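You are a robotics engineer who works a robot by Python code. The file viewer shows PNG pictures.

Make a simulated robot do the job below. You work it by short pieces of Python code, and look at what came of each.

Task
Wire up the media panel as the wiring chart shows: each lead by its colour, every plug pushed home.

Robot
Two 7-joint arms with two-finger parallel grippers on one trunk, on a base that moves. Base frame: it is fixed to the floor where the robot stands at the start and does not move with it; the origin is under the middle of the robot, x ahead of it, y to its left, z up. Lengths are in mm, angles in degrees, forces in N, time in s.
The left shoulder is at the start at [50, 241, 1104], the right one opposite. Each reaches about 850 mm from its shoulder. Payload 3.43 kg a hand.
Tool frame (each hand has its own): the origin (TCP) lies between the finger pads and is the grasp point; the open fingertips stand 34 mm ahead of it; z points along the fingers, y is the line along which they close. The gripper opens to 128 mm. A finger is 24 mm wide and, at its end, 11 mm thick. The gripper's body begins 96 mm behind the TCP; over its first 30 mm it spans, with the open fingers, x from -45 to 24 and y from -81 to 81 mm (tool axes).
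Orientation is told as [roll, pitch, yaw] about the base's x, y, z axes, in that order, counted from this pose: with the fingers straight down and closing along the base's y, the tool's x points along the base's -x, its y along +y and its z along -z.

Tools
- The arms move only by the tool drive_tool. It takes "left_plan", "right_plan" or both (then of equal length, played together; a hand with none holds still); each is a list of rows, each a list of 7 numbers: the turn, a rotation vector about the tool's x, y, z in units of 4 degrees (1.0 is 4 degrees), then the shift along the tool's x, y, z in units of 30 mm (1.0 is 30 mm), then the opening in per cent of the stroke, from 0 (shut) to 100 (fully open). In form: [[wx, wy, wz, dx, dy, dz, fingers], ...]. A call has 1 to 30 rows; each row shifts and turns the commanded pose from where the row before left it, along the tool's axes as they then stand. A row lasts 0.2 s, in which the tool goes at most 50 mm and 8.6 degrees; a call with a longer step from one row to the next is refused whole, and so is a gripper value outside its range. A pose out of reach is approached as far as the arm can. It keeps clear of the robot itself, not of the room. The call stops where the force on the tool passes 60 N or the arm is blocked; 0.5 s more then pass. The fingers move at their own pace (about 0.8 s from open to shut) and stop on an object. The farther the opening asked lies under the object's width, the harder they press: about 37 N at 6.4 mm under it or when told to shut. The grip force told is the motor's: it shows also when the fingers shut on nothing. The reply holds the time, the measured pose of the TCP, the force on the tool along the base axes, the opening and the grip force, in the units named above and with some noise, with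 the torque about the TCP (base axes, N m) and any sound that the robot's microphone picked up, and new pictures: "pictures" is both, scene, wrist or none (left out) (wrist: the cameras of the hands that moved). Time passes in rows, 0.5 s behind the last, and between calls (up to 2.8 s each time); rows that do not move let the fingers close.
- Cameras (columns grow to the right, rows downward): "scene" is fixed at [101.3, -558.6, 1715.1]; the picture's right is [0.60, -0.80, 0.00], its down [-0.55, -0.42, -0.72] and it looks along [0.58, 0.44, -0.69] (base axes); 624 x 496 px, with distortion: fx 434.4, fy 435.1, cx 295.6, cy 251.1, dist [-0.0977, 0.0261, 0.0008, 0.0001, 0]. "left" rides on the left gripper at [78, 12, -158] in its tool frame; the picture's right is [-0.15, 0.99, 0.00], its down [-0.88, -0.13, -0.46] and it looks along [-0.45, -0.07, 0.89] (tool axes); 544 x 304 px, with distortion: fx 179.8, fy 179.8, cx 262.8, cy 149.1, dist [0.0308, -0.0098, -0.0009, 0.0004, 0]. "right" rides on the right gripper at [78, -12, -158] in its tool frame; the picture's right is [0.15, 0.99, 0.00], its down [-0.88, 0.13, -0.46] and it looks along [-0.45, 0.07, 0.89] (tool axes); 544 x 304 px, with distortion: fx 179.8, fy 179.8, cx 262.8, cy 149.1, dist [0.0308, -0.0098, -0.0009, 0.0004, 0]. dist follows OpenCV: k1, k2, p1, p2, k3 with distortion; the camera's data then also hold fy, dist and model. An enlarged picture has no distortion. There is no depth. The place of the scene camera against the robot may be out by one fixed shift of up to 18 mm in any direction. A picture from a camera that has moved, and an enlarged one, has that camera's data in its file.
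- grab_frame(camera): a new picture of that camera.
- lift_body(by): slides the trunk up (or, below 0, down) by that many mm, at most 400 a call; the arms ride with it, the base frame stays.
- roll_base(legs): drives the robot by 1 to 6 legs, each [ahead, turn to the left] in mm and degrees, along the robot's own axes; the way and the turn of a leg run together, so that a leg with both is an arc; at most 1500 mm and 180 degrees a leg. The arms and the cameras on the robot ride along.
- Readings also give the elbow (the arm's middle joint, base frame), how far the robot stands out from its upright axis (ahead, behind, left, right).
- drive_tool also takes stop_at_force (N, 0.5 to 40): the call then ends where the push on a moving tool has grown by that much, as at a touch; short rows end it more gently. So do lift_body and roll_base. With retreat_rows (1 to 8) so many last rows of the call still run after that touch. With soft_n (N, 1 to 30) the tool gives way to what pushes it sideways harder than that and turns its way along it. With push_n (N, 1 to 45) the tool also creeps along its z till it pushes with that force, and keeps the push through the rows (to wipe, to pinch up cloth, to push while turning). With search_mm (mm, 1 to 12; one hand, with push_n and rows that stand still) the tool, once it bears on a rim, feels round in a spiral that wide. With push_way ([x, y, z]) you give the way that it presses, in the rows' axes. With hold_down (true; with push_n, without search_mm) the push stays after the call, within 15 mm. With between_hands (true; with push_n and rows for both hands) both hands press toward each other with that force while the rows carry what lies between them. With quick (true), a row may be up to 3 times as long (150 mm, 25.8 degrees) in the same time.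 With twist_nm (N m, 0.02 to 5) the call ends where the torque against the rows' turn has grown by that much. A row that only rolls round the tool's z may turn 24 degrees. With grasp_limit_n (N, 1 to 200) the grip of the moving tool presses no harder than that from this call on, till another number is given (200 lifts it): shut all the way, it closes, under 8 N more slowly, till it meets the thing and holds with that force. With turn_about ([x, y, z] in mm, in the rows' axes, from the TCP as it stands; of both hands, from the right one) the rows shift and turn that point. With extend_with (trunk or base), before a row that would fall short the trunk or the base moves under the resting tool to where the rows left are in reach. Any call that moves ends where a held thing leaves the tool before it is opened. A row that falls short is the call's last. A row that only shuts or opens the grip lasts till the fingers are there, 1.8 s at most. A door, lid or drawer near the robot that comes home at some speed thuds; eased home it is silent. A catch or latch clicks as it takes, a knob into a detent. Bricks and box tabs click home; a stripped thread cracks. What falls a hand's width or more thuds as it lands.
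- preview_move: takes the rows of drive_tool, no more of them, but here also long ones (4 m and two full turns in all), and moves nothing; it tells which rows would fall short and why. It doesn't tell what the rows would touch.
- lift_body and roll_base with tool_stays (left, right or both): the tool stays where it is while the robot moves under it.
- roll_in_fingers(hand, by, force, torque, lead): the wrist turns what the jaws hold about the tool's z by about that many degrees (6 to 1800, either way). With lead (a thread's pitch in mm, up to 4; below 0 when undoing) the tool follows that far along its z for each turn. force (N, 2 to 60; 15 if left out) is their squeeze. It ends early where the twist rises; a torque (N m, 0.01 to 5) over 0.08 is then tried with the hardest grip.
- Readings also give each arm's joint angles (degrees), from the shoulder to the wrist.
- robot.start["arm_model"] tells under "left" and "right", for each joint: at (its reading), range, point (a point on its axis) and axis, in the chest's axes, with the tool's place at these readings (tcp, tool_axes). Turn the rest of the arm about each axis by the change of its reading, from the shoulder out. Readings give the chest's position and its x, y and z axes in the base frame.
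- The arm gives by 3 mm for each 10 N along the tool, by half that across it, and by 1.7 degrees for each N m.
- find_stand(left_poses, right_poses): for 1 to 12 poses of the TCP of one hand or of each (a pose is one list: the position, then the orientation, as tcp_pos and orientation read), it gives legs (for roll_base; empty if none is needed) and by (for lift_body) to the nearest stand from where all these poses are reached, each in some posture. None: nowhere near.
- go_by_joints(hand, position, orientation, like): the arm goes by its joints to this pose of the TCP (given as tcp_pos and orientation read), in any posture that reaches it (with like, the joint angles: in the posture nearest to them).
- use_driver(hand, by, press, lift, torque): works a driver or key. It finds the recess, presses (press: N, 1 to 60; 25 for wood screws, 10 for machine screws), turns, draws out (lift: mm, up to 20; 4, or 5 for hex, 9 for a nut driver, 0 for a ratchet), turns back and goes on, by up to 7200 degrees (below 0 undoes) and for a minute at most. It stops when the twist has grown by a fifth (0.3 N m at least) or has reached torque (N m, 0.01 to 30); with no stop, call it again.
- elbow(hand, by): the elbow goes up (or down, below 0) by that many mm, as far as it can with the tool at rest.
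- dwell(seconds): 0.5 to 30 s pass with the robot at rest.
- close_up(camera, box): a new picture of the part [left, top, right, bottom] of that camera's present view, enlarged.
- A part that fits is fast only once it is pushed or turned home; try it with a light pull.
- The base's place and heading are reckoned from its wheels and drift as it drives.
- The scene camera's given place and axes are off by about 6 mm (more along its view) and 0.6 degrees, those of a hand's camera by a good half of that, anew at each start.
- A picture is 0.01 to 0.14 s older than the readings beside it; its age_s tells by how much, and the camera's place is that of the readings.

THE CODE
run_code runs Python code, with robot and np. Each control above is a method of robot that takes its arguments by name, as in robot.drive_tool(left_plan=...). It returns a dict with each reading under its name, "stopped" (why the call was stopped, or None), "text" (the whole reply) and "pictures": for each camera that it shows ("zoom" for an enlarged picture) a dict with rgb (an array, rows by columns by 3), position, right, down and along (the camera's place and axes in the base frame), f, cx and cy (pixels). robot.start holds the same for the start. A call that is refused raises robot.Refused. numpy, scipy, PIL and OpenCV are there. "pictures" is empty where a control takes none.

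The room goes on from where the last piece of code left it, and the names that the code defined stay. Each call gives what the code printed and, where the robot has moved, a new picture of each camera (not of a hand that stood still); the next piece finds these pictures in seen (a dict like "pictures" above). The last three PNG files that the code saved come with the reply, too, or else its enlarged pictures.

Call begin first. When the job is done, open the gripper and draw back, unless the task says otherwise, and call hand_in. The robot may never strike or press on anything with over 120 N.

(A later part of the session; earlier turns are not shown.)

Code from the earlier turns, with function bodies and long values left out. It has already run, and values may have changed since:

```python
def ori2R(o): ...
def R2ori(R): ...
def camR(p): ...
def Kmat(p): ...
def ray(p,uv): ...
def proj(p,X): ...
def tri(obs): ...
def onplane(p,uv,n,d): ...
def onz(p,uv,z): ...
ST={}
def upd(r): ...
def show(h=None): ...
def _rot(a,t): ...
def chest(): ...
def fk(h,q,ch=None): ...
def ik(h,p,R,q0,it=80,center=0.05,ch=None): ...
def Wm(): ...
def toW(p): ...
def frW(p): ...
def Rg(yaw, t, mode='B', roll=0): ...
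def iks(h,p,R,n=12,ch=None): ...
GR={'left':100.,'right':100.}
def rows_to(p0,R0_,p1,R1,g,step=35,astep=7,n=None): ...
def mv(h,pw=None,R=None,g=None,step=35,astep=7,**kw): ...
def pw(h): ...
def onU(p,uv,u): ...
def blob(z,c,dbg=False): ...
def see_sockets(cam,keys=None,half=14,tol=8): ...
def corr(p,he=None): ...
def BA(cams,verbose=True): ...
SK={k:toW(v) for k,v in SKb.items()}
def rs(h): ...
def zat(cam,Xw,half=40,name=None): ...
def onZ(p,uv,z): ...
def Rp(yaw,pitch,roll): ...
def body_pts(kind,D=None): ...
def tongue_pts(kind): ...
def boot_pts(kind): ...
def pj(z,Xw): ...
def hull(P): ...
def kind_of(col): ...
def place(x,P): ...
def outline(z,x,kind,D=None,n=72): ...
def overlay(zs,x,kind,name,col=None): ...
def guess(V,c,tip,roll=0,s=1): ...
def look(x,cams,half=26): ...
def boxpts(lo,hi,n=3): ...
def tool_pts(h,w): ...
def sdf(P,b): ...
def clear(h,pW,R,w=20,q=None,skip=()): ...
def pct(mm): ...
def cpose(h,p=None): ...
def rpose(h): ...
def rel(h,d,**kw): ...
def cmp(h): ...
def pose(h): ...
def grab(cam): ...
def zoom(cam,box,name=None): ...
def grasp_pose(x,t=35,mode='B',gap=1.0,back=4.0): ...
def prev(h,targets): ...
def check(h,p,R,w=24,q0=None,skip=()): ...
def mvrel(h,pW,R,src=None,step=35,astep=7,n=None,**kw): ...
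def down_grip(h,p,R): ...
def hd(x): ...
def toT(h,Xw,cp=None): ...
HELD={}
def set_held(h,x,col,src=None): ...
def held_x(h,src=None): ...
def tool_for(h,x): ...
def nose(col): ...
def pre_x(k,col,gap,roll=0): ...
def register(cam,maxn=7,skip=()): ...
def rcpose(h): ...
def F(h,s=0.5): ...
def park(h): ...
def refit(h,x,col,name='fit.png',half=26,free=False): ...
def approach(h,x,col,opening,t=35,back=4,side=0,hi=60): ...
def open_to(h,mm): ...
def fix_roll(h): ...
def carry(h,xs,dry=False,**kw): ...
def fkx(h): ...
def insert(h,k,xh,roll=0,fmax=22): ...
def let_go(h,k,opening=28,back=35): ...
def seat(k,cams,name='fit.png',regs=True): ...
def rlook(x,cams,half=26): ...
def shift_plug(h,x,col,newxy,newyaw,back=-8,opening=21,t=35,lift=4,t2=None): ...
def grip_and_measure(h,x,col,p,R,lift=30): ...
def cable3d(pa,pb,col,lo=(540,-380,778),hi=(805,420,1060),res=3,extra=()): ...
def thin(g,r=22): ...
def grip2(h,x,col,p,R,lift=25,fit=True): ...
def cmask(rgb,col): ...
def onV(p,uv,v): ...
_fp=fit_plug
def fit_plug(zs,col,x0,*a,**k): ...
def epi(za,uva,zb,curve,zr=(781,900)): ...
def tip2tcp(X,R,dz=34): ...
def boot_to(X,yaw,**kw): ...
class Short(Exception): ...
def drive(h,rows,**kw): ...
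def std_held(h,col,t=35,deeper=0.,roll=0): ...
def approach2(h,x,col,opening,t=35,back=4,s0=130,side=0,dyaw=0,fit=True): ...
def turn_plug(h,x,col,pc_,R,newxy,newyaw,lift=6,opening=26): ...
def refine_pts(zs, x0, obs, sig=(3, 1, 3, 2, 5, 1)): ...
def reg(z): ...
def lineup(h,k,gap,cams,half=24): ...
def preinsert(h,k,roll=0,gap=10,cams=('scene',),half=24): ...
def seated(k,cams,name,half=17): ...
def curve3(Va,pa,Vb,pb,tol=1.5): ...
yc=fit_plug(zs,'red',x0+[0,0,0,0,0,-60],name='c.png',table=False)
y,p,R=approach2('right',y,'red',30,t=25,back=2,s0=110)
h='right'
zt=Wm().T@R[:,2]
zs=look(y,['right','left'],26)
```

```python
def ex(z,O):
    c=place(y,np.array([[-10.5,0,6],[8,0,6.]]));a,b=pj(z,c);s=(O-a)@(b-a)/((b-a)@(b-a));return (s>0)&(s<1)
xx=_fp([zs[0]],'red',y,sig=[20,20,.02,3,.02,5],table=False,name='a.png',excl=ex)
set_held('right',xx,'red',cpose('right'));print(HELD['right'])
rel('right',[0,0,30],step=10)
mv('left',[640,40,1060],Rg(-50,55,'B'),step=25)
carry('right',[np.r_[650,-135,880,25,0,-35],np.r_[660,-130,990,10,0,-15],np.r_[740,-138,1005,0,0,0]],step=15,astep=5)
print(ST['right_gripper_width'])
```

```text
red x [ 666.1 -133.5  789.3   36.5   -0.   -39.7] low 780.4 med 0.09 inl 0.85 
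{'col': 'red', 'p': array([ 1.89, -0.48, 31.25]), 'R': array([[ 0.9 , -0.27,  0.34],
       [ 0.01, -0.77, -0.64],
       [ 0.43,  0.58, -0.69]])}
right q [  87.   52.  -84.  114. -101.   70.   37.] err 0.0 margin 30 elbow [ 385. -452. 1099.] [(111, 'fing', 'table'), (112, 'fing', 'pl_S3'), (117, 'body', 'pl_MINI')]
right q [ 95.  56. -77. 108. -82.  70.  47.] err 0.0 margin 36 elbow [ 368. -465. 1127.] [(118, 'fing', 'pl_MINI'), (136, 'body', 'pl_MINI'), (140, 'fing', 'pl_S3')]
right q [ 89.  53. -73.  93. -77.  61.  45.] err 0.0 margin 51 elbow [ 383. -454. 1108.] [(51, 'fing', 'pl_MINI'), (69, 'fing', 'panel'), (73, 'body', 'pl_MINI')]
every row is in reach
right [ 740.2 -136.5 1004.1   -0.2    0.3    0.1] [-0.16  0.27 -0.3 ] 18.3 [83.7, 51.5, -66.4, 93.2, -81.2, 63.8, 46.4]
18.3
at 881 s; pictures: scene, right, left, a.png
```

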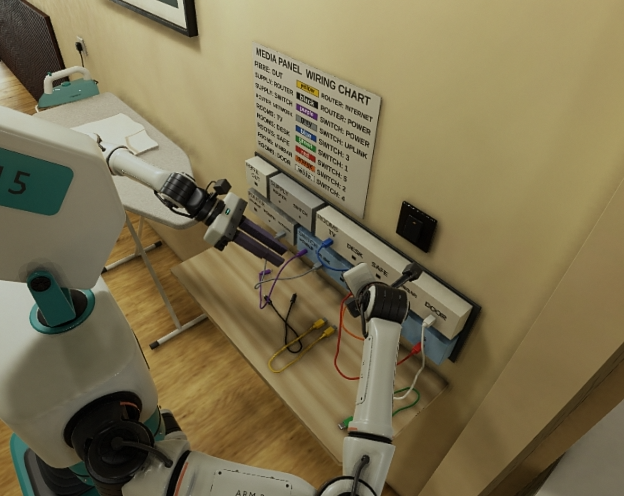

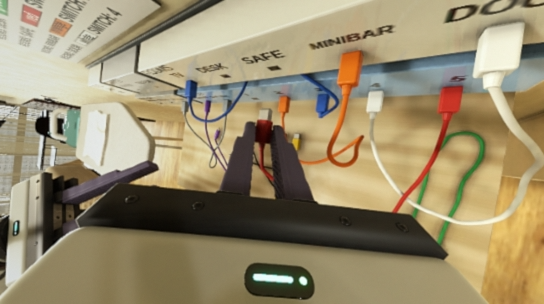

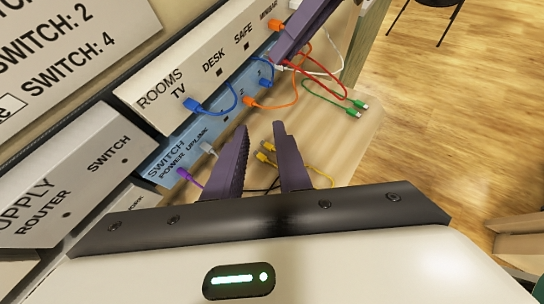

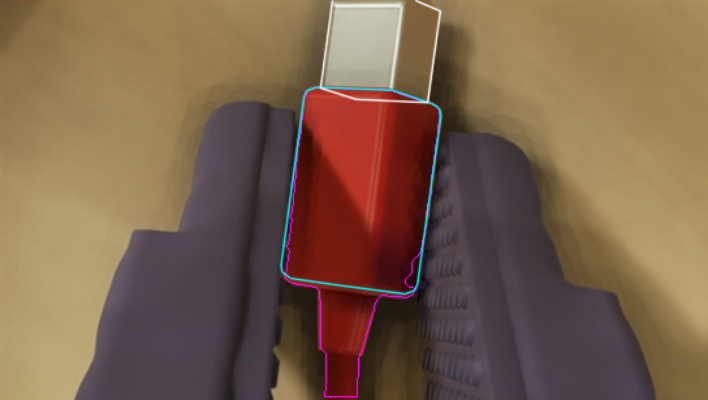

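```python
p_=[700,30,985];R_=Rg(-65,75,'B');check('left',p_,R_,28)
mv('left',[670,40,1010],R_,step=20);mv('left',p_,R_,step=15,stop_at_force=4)
xh,zs=preinsert('right','SAFE',0,10,cams=('left',))
```

```text
left q [ 107.   43. -124.  105. -119.  -11.   34.] err 0.0 margin 23 elbow [ 442.  461. 1165.] [(40, 'fing', 'pl_TV'), (72, 'fing', 'pl_UP'), (73, 'body', 'panel')]
right q [ 88.  47. -72.  82. -77.  63.  40.] err 0.0 margin 52 elbow [ 406. -434. 1104.] [(26, 'fing', 'pl_MINI'), (34, 'fing', 'panel'), (49, 'body', 'pl_MINI')]
reg right ['SAFE'] [ 0.51  0.21  0.37  0.01 -0.02 -0.01] res 0.0
reg left ['SS', 'DESK', 'S1', 'SAFE'] [0.64 0.61 0.89 0.15 0.35 0.04] res 1.28
held rel [-10.1  -1.9  -0.1  -0.1   0.1   0.2] F [-0.18 -0.06 -0.08]
at 888 s; pictures: scene, right, left, fit.png
```

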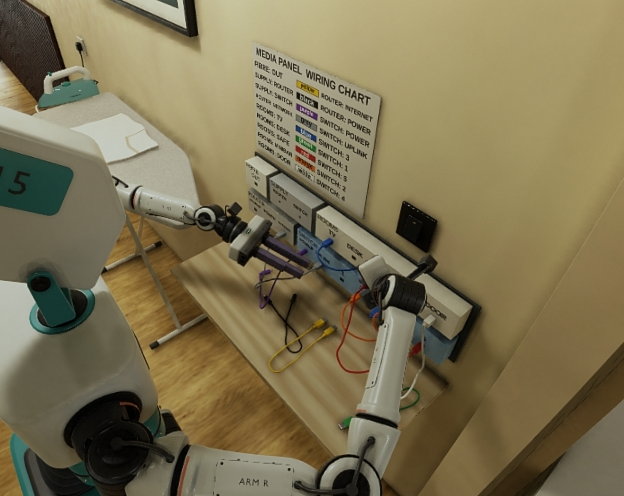

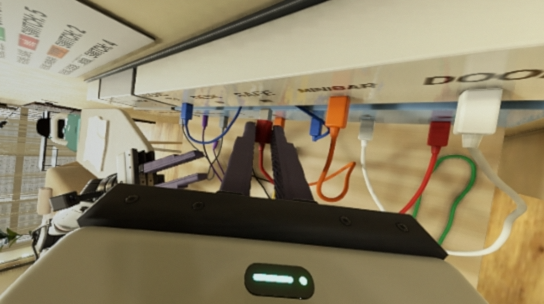

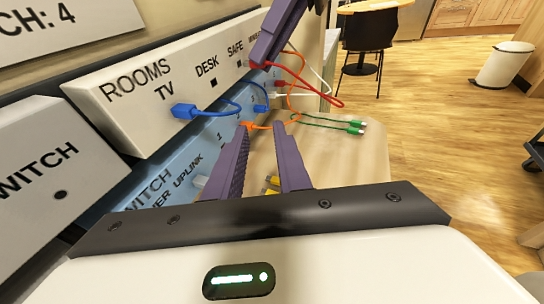

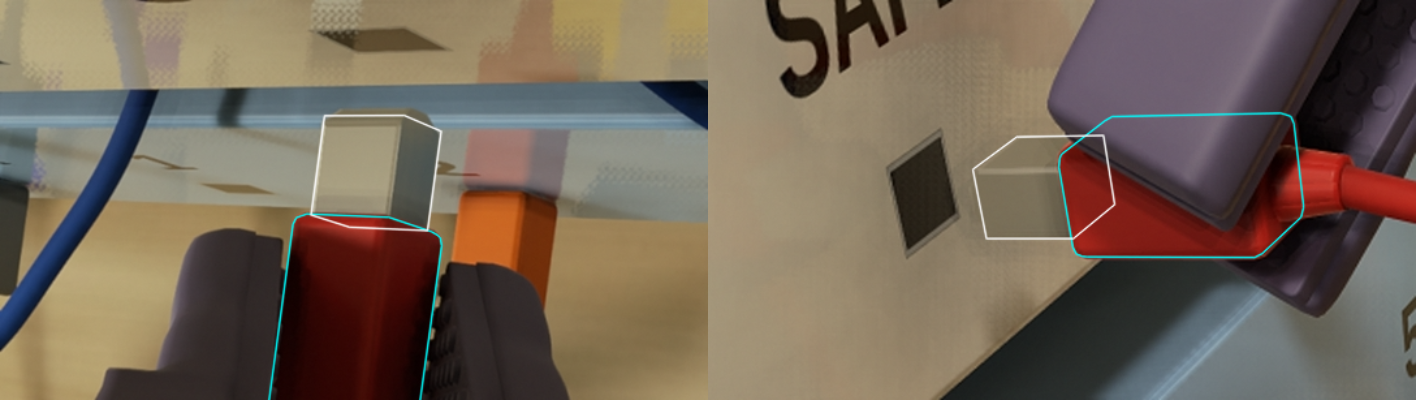

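```python
for z in zs: print('socket px',proj(z,frW(SK['SAFE']))[0]/.7675)
ok=insert('right','SAFE',xh,0,fmax=20)
print(ST['right_gripper_width'])
if ok:
    let_go('right','SAFE',opening=28,back=35)
    x,zs=seated('SAFE',['right','left'],'a.png')
```

```text
socket px [380.9  39.7]
socket px [214.71 193.32]
[(-1.2, 0.3, -0.4, 0.0), (-0.7, 0.2, -0.4, 0.2), (1.7, 0.8, -0.8, -0.4), (2.2, 2.8, -1.1, -0.0), (3.9, 3.6, -0.8, -0.4), (5.5, 4.2, -1.6, -0.3), (6.5, 5.7, -1.1, -0.1), (7.5, 8.6, -2.4, 0.6), (8.4, 10.1, -1.5, -0.0), (10.8, 8.4, -1.4, 0.0), (12.5, 8.8, -1.2, 0.2), (12.4, 14.1, -1.6, 0.2), (12.6, 19.0, -2.2, 0.3), (12.0, 22.2, -2.4, 0.1)]
home [11.98 -0.13 -0.23] 18.3
18.3
eased to [-5.95  0.46 -0.2 ]
   (not registered: right )
at 911 s; pictures: scene, right, a.png
```

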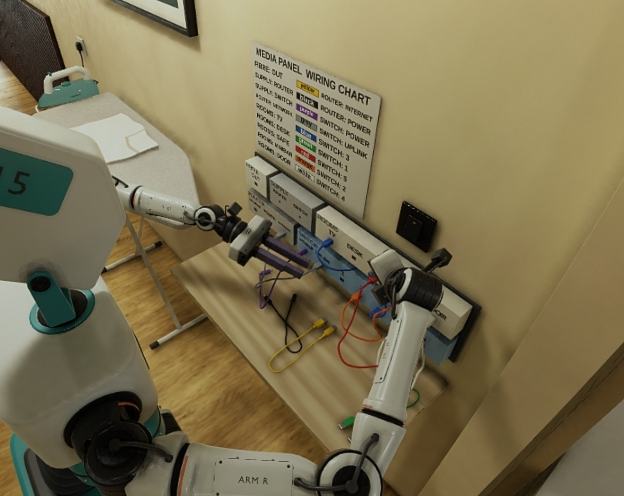

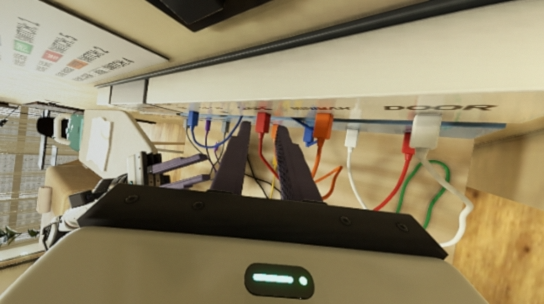

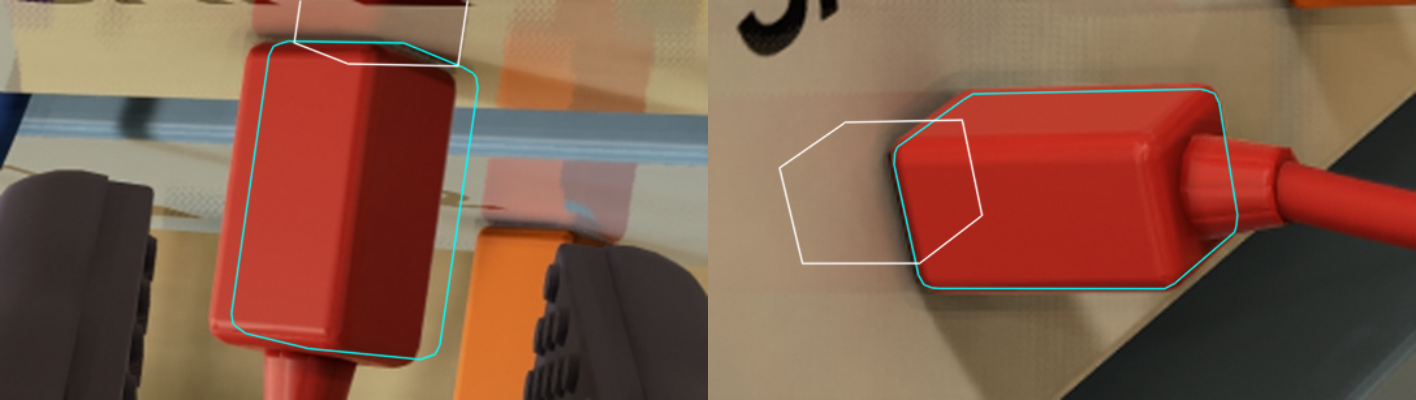

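```python
rel('right',[-110,0,20],step=20)
mv('right',[600,-170,1030],Rg(55,50,'B'),step=25)
rel('left',[-50,30,30],step=15)
mv('left',[620,230,980],Rg(-20,40,'B'),step=25)
z1=zat('left',[700,150,800],110,'a.png');z2=zat('right',[700,150,800],110,'b.png');z3=zat('scene',[700,150,800],120,'c.png')
```

```text
at 918 s; pictures: scene, right, left, a.png, b.png, c.png
```

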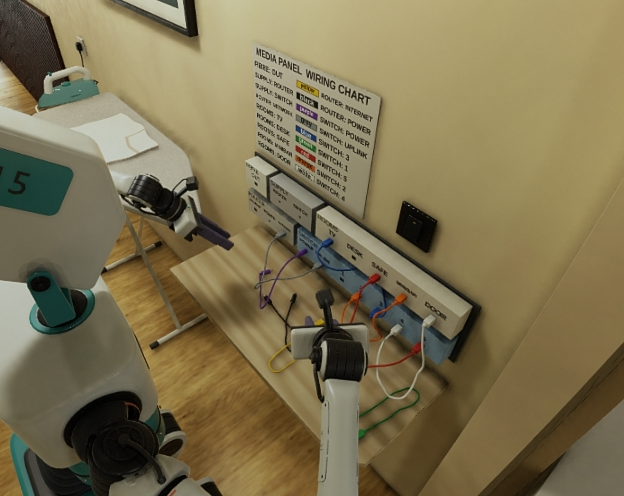

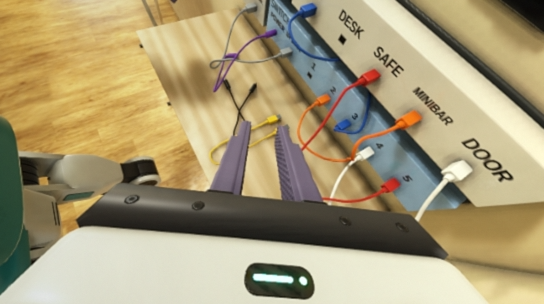

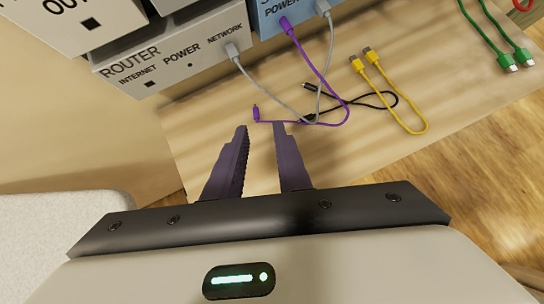

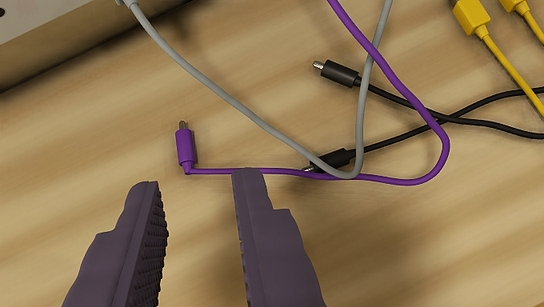

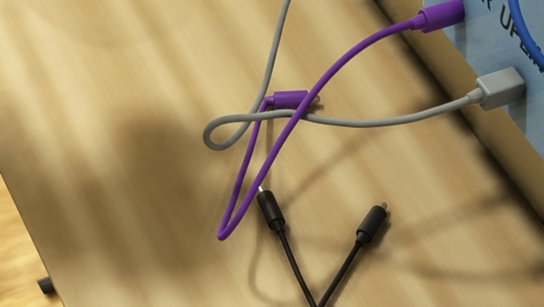

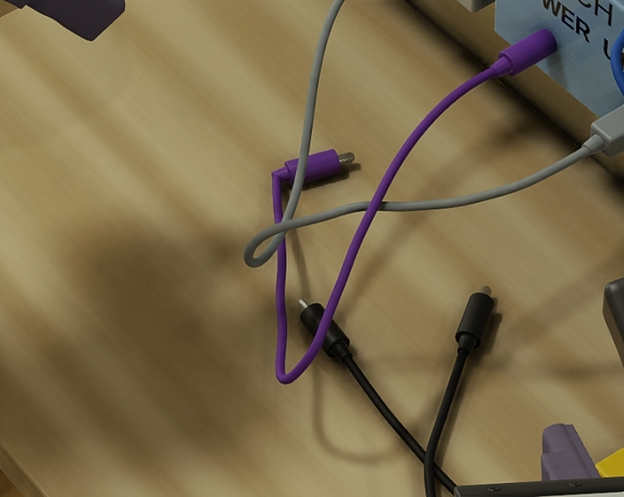

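```python
x0=guess(z1,(186,145),(183,121));print(x0)
zs=look(x0,['left','right','scene'])
y=fit_plug(zs,'purple',x0,name='a.png')
y[2]=786.7;y[4:]=0
y,p,R=approach2('left',y,'purple',26,t=35,s0=110)
```

```text
[741.83 202.   786.   -18.73   0.     0.  ]
purple x [740.1 203.5 787.2 -18.4  -0.9  -0. ] low 780.6 med 0.14 inl 0.74 
left q [  74.   52.  -87.  106. -128.   57.   47.] err 0.0 margin 36 elbow [ 414.  492. 1049.] [(21, 'fing', 'table'), (76, 'body', 'pl_NET'), (77, 'fing', 'pl_NET')]
purple x [741.4 202.9 786.7 -18.6   0.   -0. ] low 780.3 med 0.09 inl 0.97 
purple x [740.2 202.9 786.7 -18.6   0.   -0. ] low 780.3 med 0.05 inl 0.97 
to go [-2.1 -0.  29.7] w 26.4 [90.4, 53.3, -103.1, 110.0, -121.4, 53.6, 52.3] [-0.54  0.6  -0.9 ]
at 922 s; pictures: scene, left, a.png, fit.png
```

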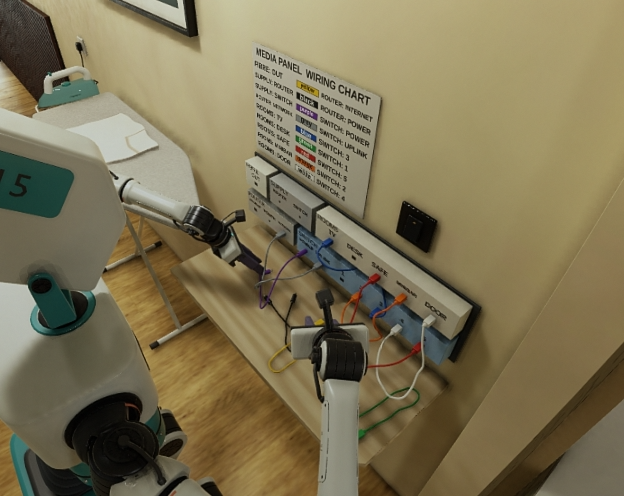

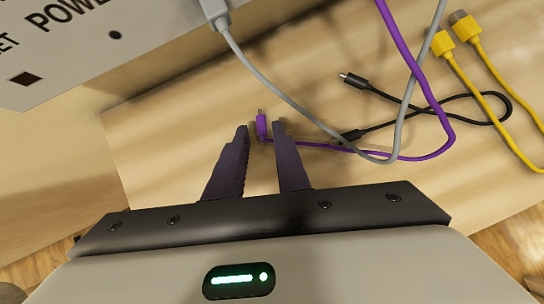

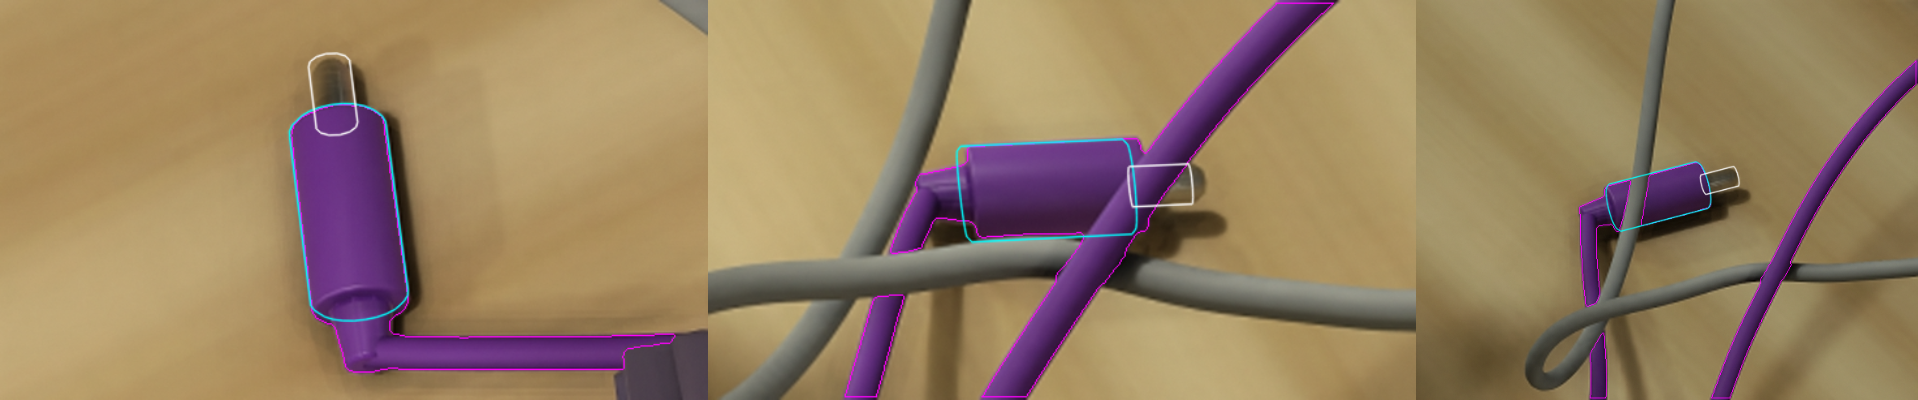

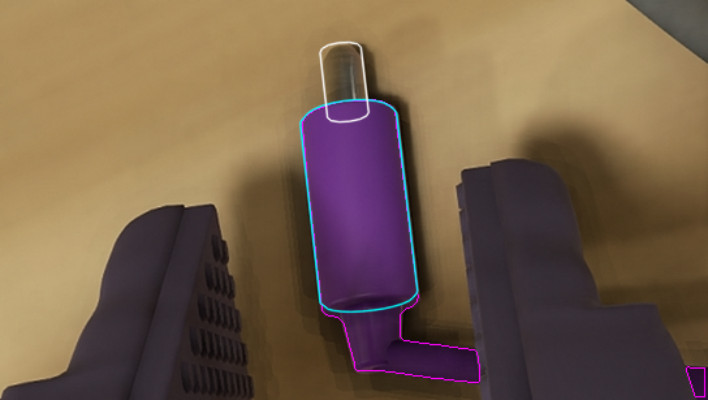

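```python
y,p,R=approach2('left',y,'purple',24,t=25,back=3,s0=45)
xx=grip2('left',y,'purple',p,R,lift=15)
zs=look(held_x('left'),['scene','right']);overlay(zs,held_x('left'),'round','a.png')
```

```text
left q [  81.   46.  -91.   97. -113.   64.   40.] err 0.0 margin 47 elbow [ 440.  469. 1066.] [(23, 'fing', 'table'), (49, 'cam', 'panel'), (59, 'body', 'pl_NET')]
purple x [740.5 203.  786.7 -18.9  -0.   -0. ] low 780.3 med 0.05 inl 0.98 
purple x [739.8 202.8 786.7 -18.6  -0.   -0. ] low 780.3 med 0.05 inl 0.97 
to go [ 0.7 -0.5 27.7] w 24.4 [92.7, 47.4, -102.0, 101.0, -107.0, 60.3, 42.5] [0.57 0.22 0.3 ]
STOP stopped in row 8 (left hand): the force on the tool changed by as much as was asked; the commanded pose now lies on the row's line, as far along as the tool got
touch at [ 2.07  1.32 -1.69] [-0.4, 0.6, 0.5]
grip 11.6 37.1 [1.0, -0.3, 0.8]
purple x [741.1 205.2 786.7 -18.5  -0.   -0. ] low 780.3 med 0.1 inl 0.8 
in hand [ 1.1   0.2  33.78] axis [ 0.91 -0.    0.42]
at 931 s; pictures: scene, left, fit.png, held.png, a.png
```

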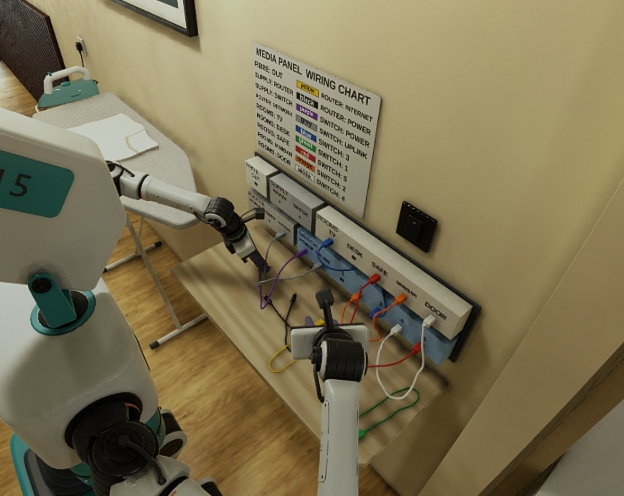

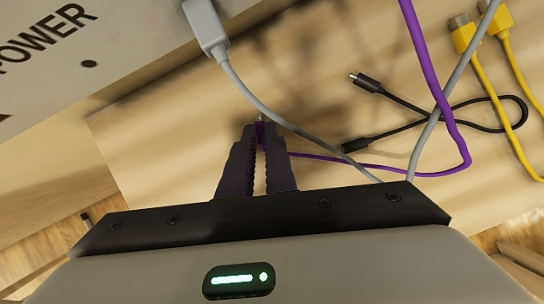

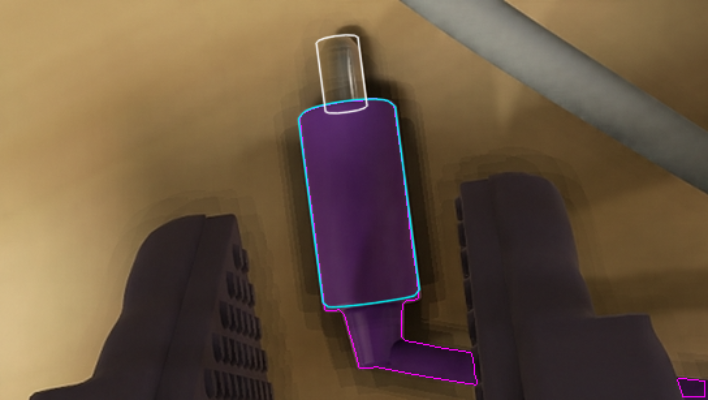

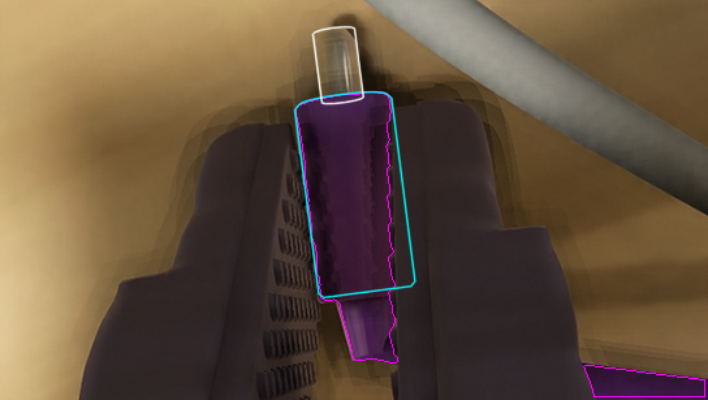

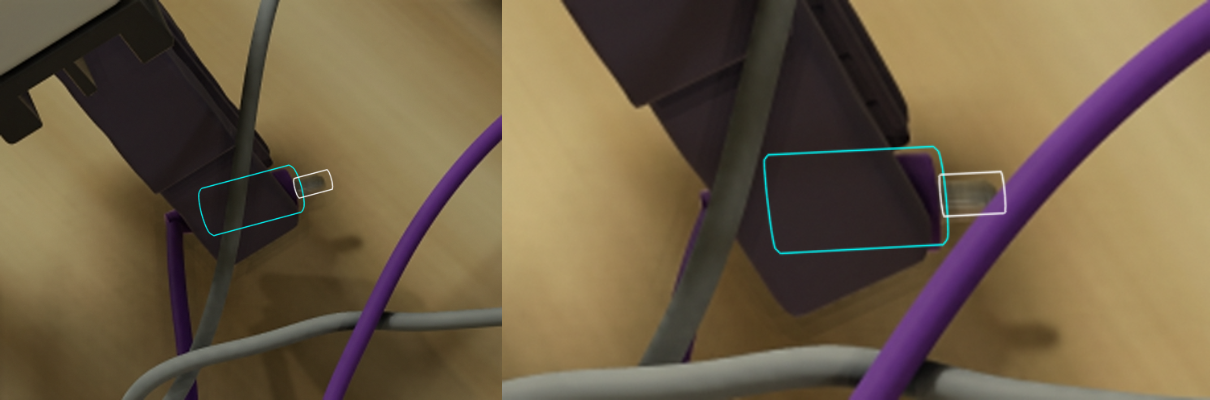

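```python
carry('left',[np.r_[670,215,805,-15,0,0],np.r_[605,200,820,-15,0,0],np.r_[610,180,920,-10,0,0],np.r_[680,150,1005,0,0,0],np.r_[745,137,1005,0,0,0]],step=15,stop_at_force=3)
p_=[680,-40,1040];R_=Rg(60,65,'B');check('right',p_,R_,28);print(prev('right',[(np.array(p_),R_)]))
z3=zat('scene',[720,150,900],150,'c.png')
```

```text
left q [  82.   54.  -90.  115. -117.   70.   53.] err 0.0 margin 29 elbow [ 408.  503. 1073.] [(41, 'fing', 'table'), (106, 'body', 'table'), (115, 'body', 'board')]
left q [  82.   57.  -90.  130. -119.   76.   63.] err 0.0 margin 14 elbow [ 396.  513. 1077.] [(56, 'fing', 'table'), (121, 'body', 'table'), (134, 'body', 'board')]
left q [ 105.   51.  -94.  127. -101.   82.   70.] err 0.0 margin 17 elbow [ 418.  489. 1156.] [(156, 'fing', 'table'), (163, 'fing', 'pl_NET'), (176, 'fing', 'pl_SP')]
left q [118.  35. -97. 104. -89.  85.  70.] err 0.0 margin 30 elbow [ 445.  424. 1224.] [(130, 'fing', 'panel'), (139, 'fing', 'pl_TV'), (150, 'cam', 'wall')]
left q [114.  28. -98.  87. -91.  83.  61.] err 0.0 margin 32 elbow [ 469.  388. 1216.] [(65, 'fing', 'panel'), (85, 'cam', 'wall'), (94, 'body', 'panel')]
every row is in reach
left [ 745.7  136.  1005.9    0.     0.2    0.2] [-0.06  0.29 -0.5 ] 11.6 [109.7, 28.1, -91.5, 87.2, -95.1, 86.8, 61.0]
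right q [ 74.  50. -64. 109. -87.  42.  -8.] err 0.0 margin 35 elbow [ 388. -447. 1056.] [(85, 'body', 'pl_SAFE'), (86, 'fing', 'pl_TV'), (90, 'body', 'pl_MINI')]
every row is in reach
at 950 s; pictures: scene, left, c.png
```

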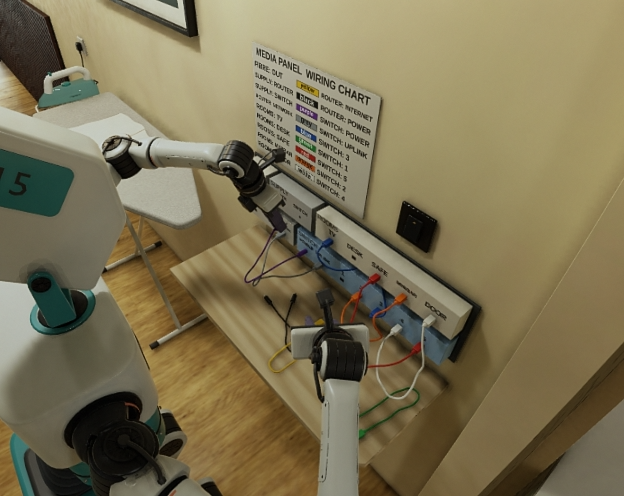

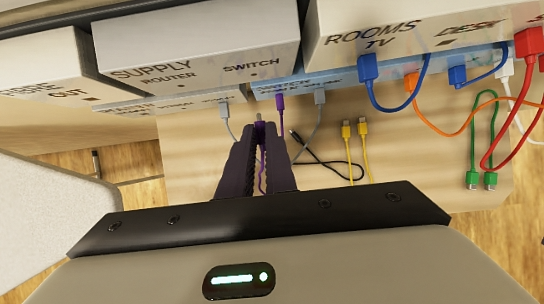

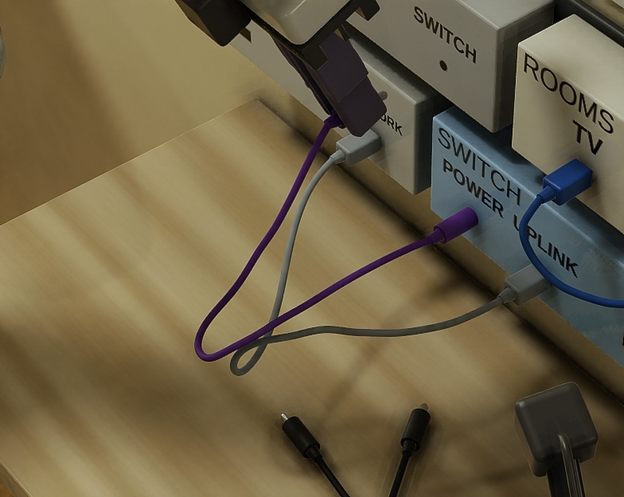

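```python
mv('right',[690,-20,1030],Rg(70,70,'B'),step=20)
xh,zs=preinsert('left','SS',0,10,cams=('right','scene'),half=22)
```

```text
left q [112.  25. -97.  78. -91.  82.  56.] err 0.0 margin 33 elbow [ 479.  370. 1210.] [(32, 'fing', 'panel'), (52, 'cam', 'wall'), (63, 'body', 'panel')]
reg left ['SS', 'SR', 'DESK', 'OUT', 'INT'] [ 0.31  0.17  0.39  0.15 -0.05 -0.  ] res 0.54
reg right ['DESK', 'S1', 'SS', 'INT'] [-0.76  1.24 -0.68  0.02  0.04  0.  ] res 0.03
held rel [-11.8   2.4  -0.3   0.   -0.2  -0.1] F [-0.07  0.08 -0.23]
at 955 s; pictures: scene, right, left, fit.png
```

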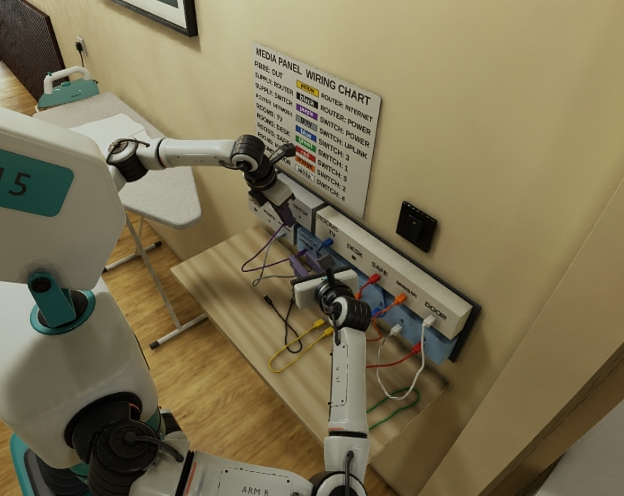

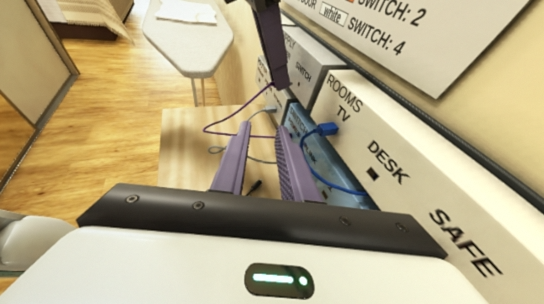

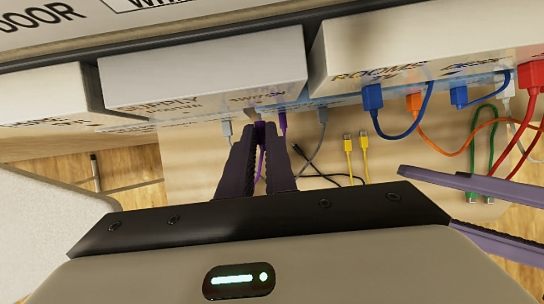

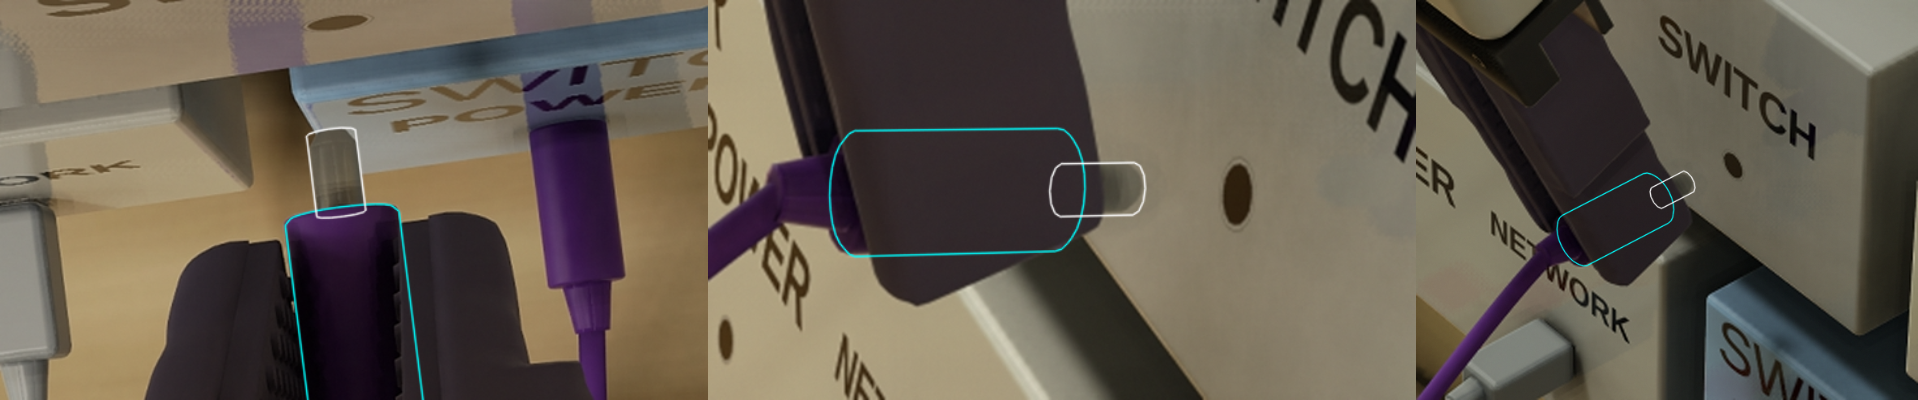

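```python
for z in zs: print('socket px',proj(z,frW(SK['SS']))[0]*400/z['rgb'].shape[0])
ok=insert('left','SS',xh,0,fmax=20)
if ok:
    overlay([reg(zat('left',SK['SS']-[10,0,0],17)),reg(zat('right',SK['SS']-[10,0,0],17))],np.r_[SK['SS']-[12.65,0,0],0,0,0],'round','b.png')
    let_go('left','SS',opening=26,back=35)
    x,zs=seated('SS',['left','right'],'a.png')
```

```text
socket px [338.66  22.1 ]
socket px [529.44 194.52]
socket px [316.95 165.44]
[(-2.2, -0.3, 0.0, -0.2), (-0.6, -0.4, -0.3, 0.3), (0.7, 1.5, 0.1, 0.0), (1.4, 2.6, -0.2, -0.2), (2.3, 3.8, 0.3, -1.4), (3.6, 4.7, 1.5, -1.4), (4.0, 8.6, 2.0, -0.4), (4.9, 10.2, 0.8, -0.0), (8.4, 7.8, 1.1, -0.4), (8.6, 11.9, 0.5, -1.7), (9.2, 13.7, 1.5, 0.3), (8.5, 19.8, 2.2, 0.1), (8.5, 24.2, 1.5, 0.3)]
home [8.47 1.49 0.49] 11.6
   (not registered: left )
   (not registered: right )
eased to [-4.5  -1.02  0.73]
   (not registered: left )
   (not registered: right )
at 976 s; pictures: scene, left, b.png, a.png
```

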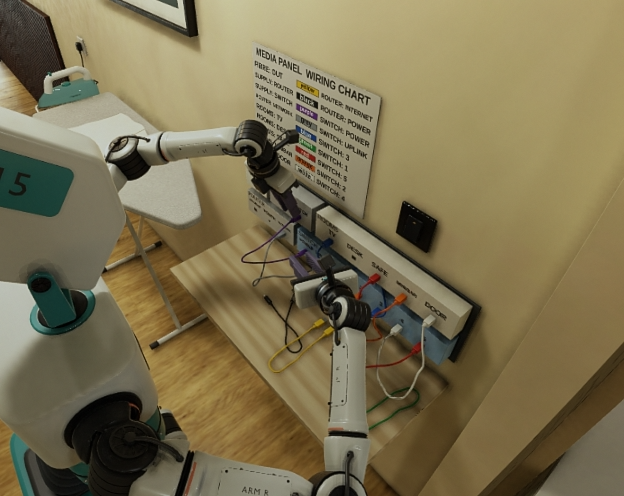

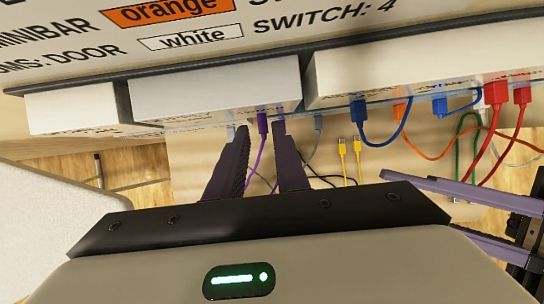

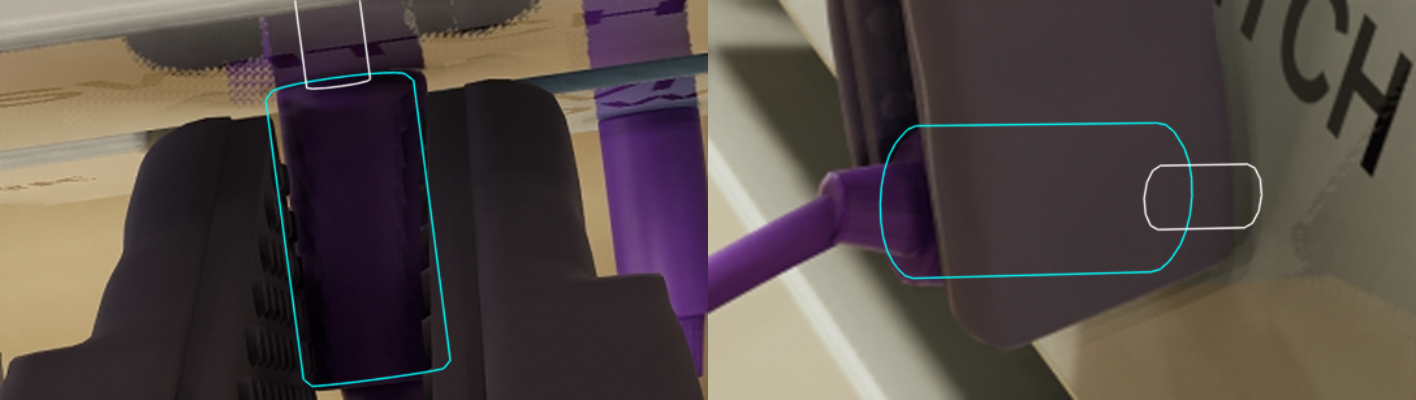

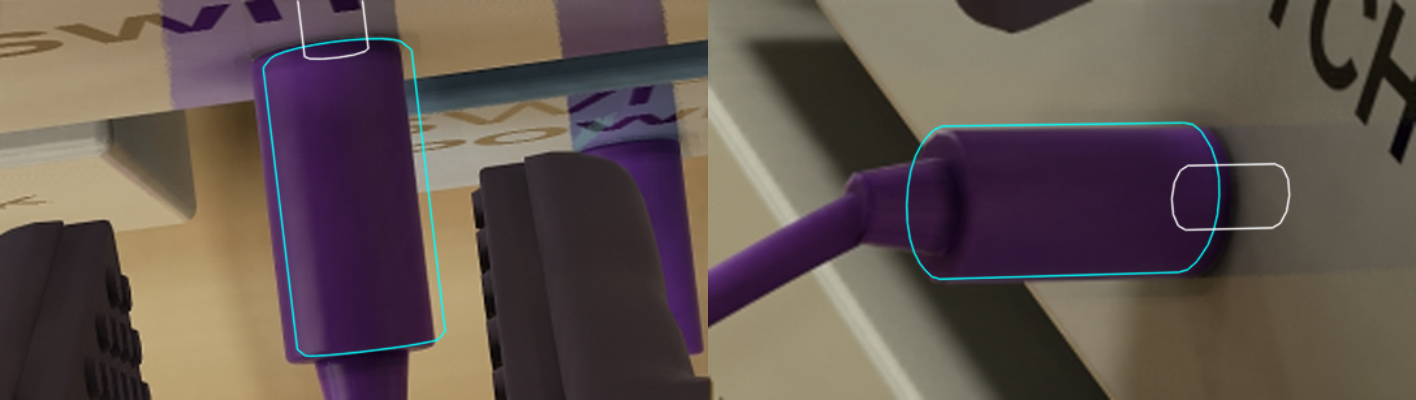

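```python
rel('right',[-60,-120,10],step=25)
mv('right',[590,-190,990],Rg(55,50,'B'),step=25)
rel('left',[-110,30,0],step=20)
mv('left',[570,170,980],Rg(-10,25,'B'),step=25)
z1=zat('left',[680,60,790],110,'a.png');z2=zat('right',[680,80,800],100,'b.png');z3=zat('scene',[680,80,800],120,'c.png')
```

```text
at 983 s; pictures: scene, right, left, a.png, b.png, c.png
```

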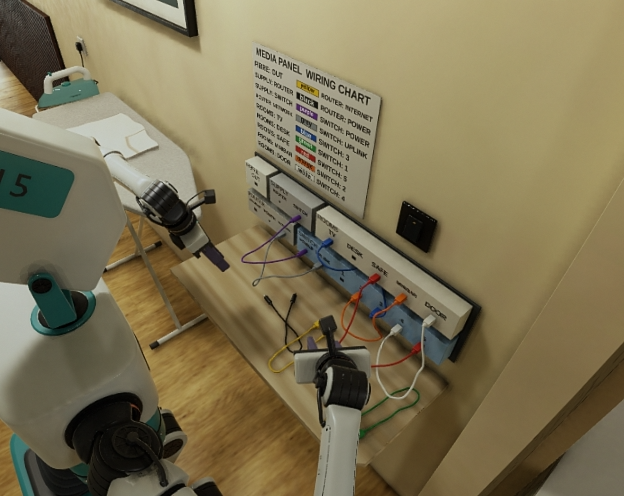

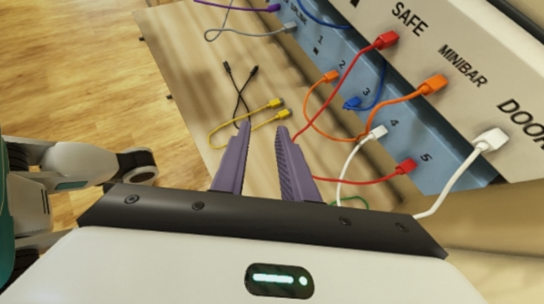

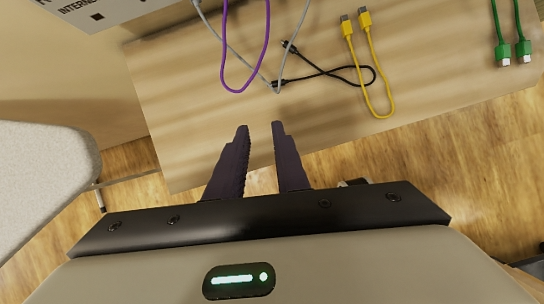

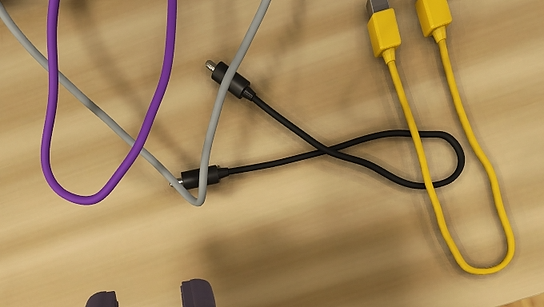

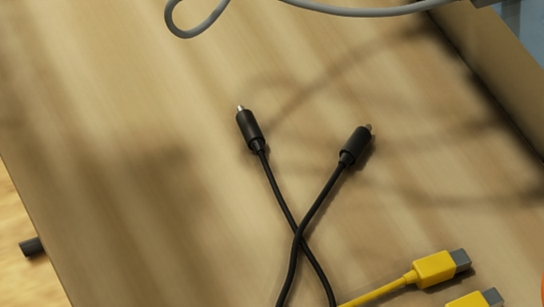

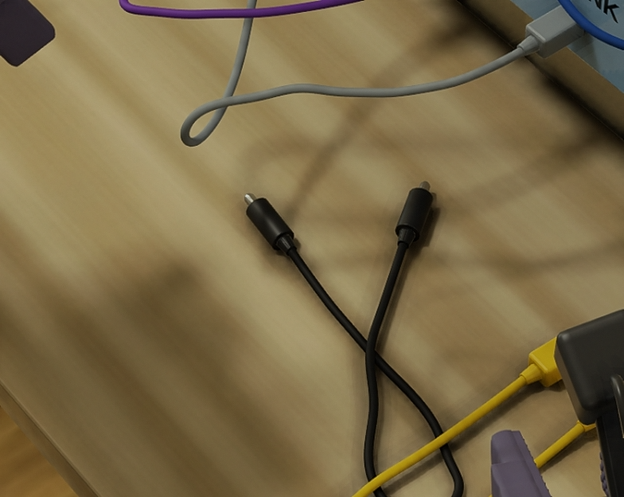

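```python
x0=guess(z2,(355,146),(368,127));print(x0)
zs=look(x0,['right','scene'])
y=fit_plug(zs,'black',x0,name='a.png')
x1=guess(z2,(250,128),(240,107));yb=fit_plug(look(x1,['right','scene']),'black',x1,name='b.png')
y[2]=786.7;y[4:]=0
mv('left',[600,60,980],Rg(30,28,'B'),step=25)
y,p,R=approach2('left',y,'black',24,t=28,back=4,s0=120)
```

```text
[740.49  74.68 786.    34.89   0.     0.  ]
black x [739.7  72.6 787.9  33.2  -0.5  -0. ] low 781.4 med 0.24 inl 0.54 
black x [685.2 123.4 774.4  81.9  -2.1   0. ] low 767.6 med 0.14 inl 0.86 
left q [  91.    5. -107.   75. -112.   82.  109.] err 0.0 margin 28 elbow [ 516.  268. 1104.] [(22, 'fing', 'table'), (23, 'cam', 'pl_TV'), (42, 'body', 'pl_UP')]
black x [737.8  69.1 786.7  32.   -0.    0. ] low 780.3 med 0.46 inl 0.51 
black x [738.6  70.4 786.7  33.2  -0.    0. ] low 780.3 med 0.53 inl 0.49 
to go [ 0.8  0.7 27.2] w 24.4 [93.9, 5.1, -106.0, 77.4, -109.8, 84.3, 109.8] [-0.57 -0.22 -0.4 ]
at 988 s; pictures: scene, left, a.png, b.png, fit.png
```

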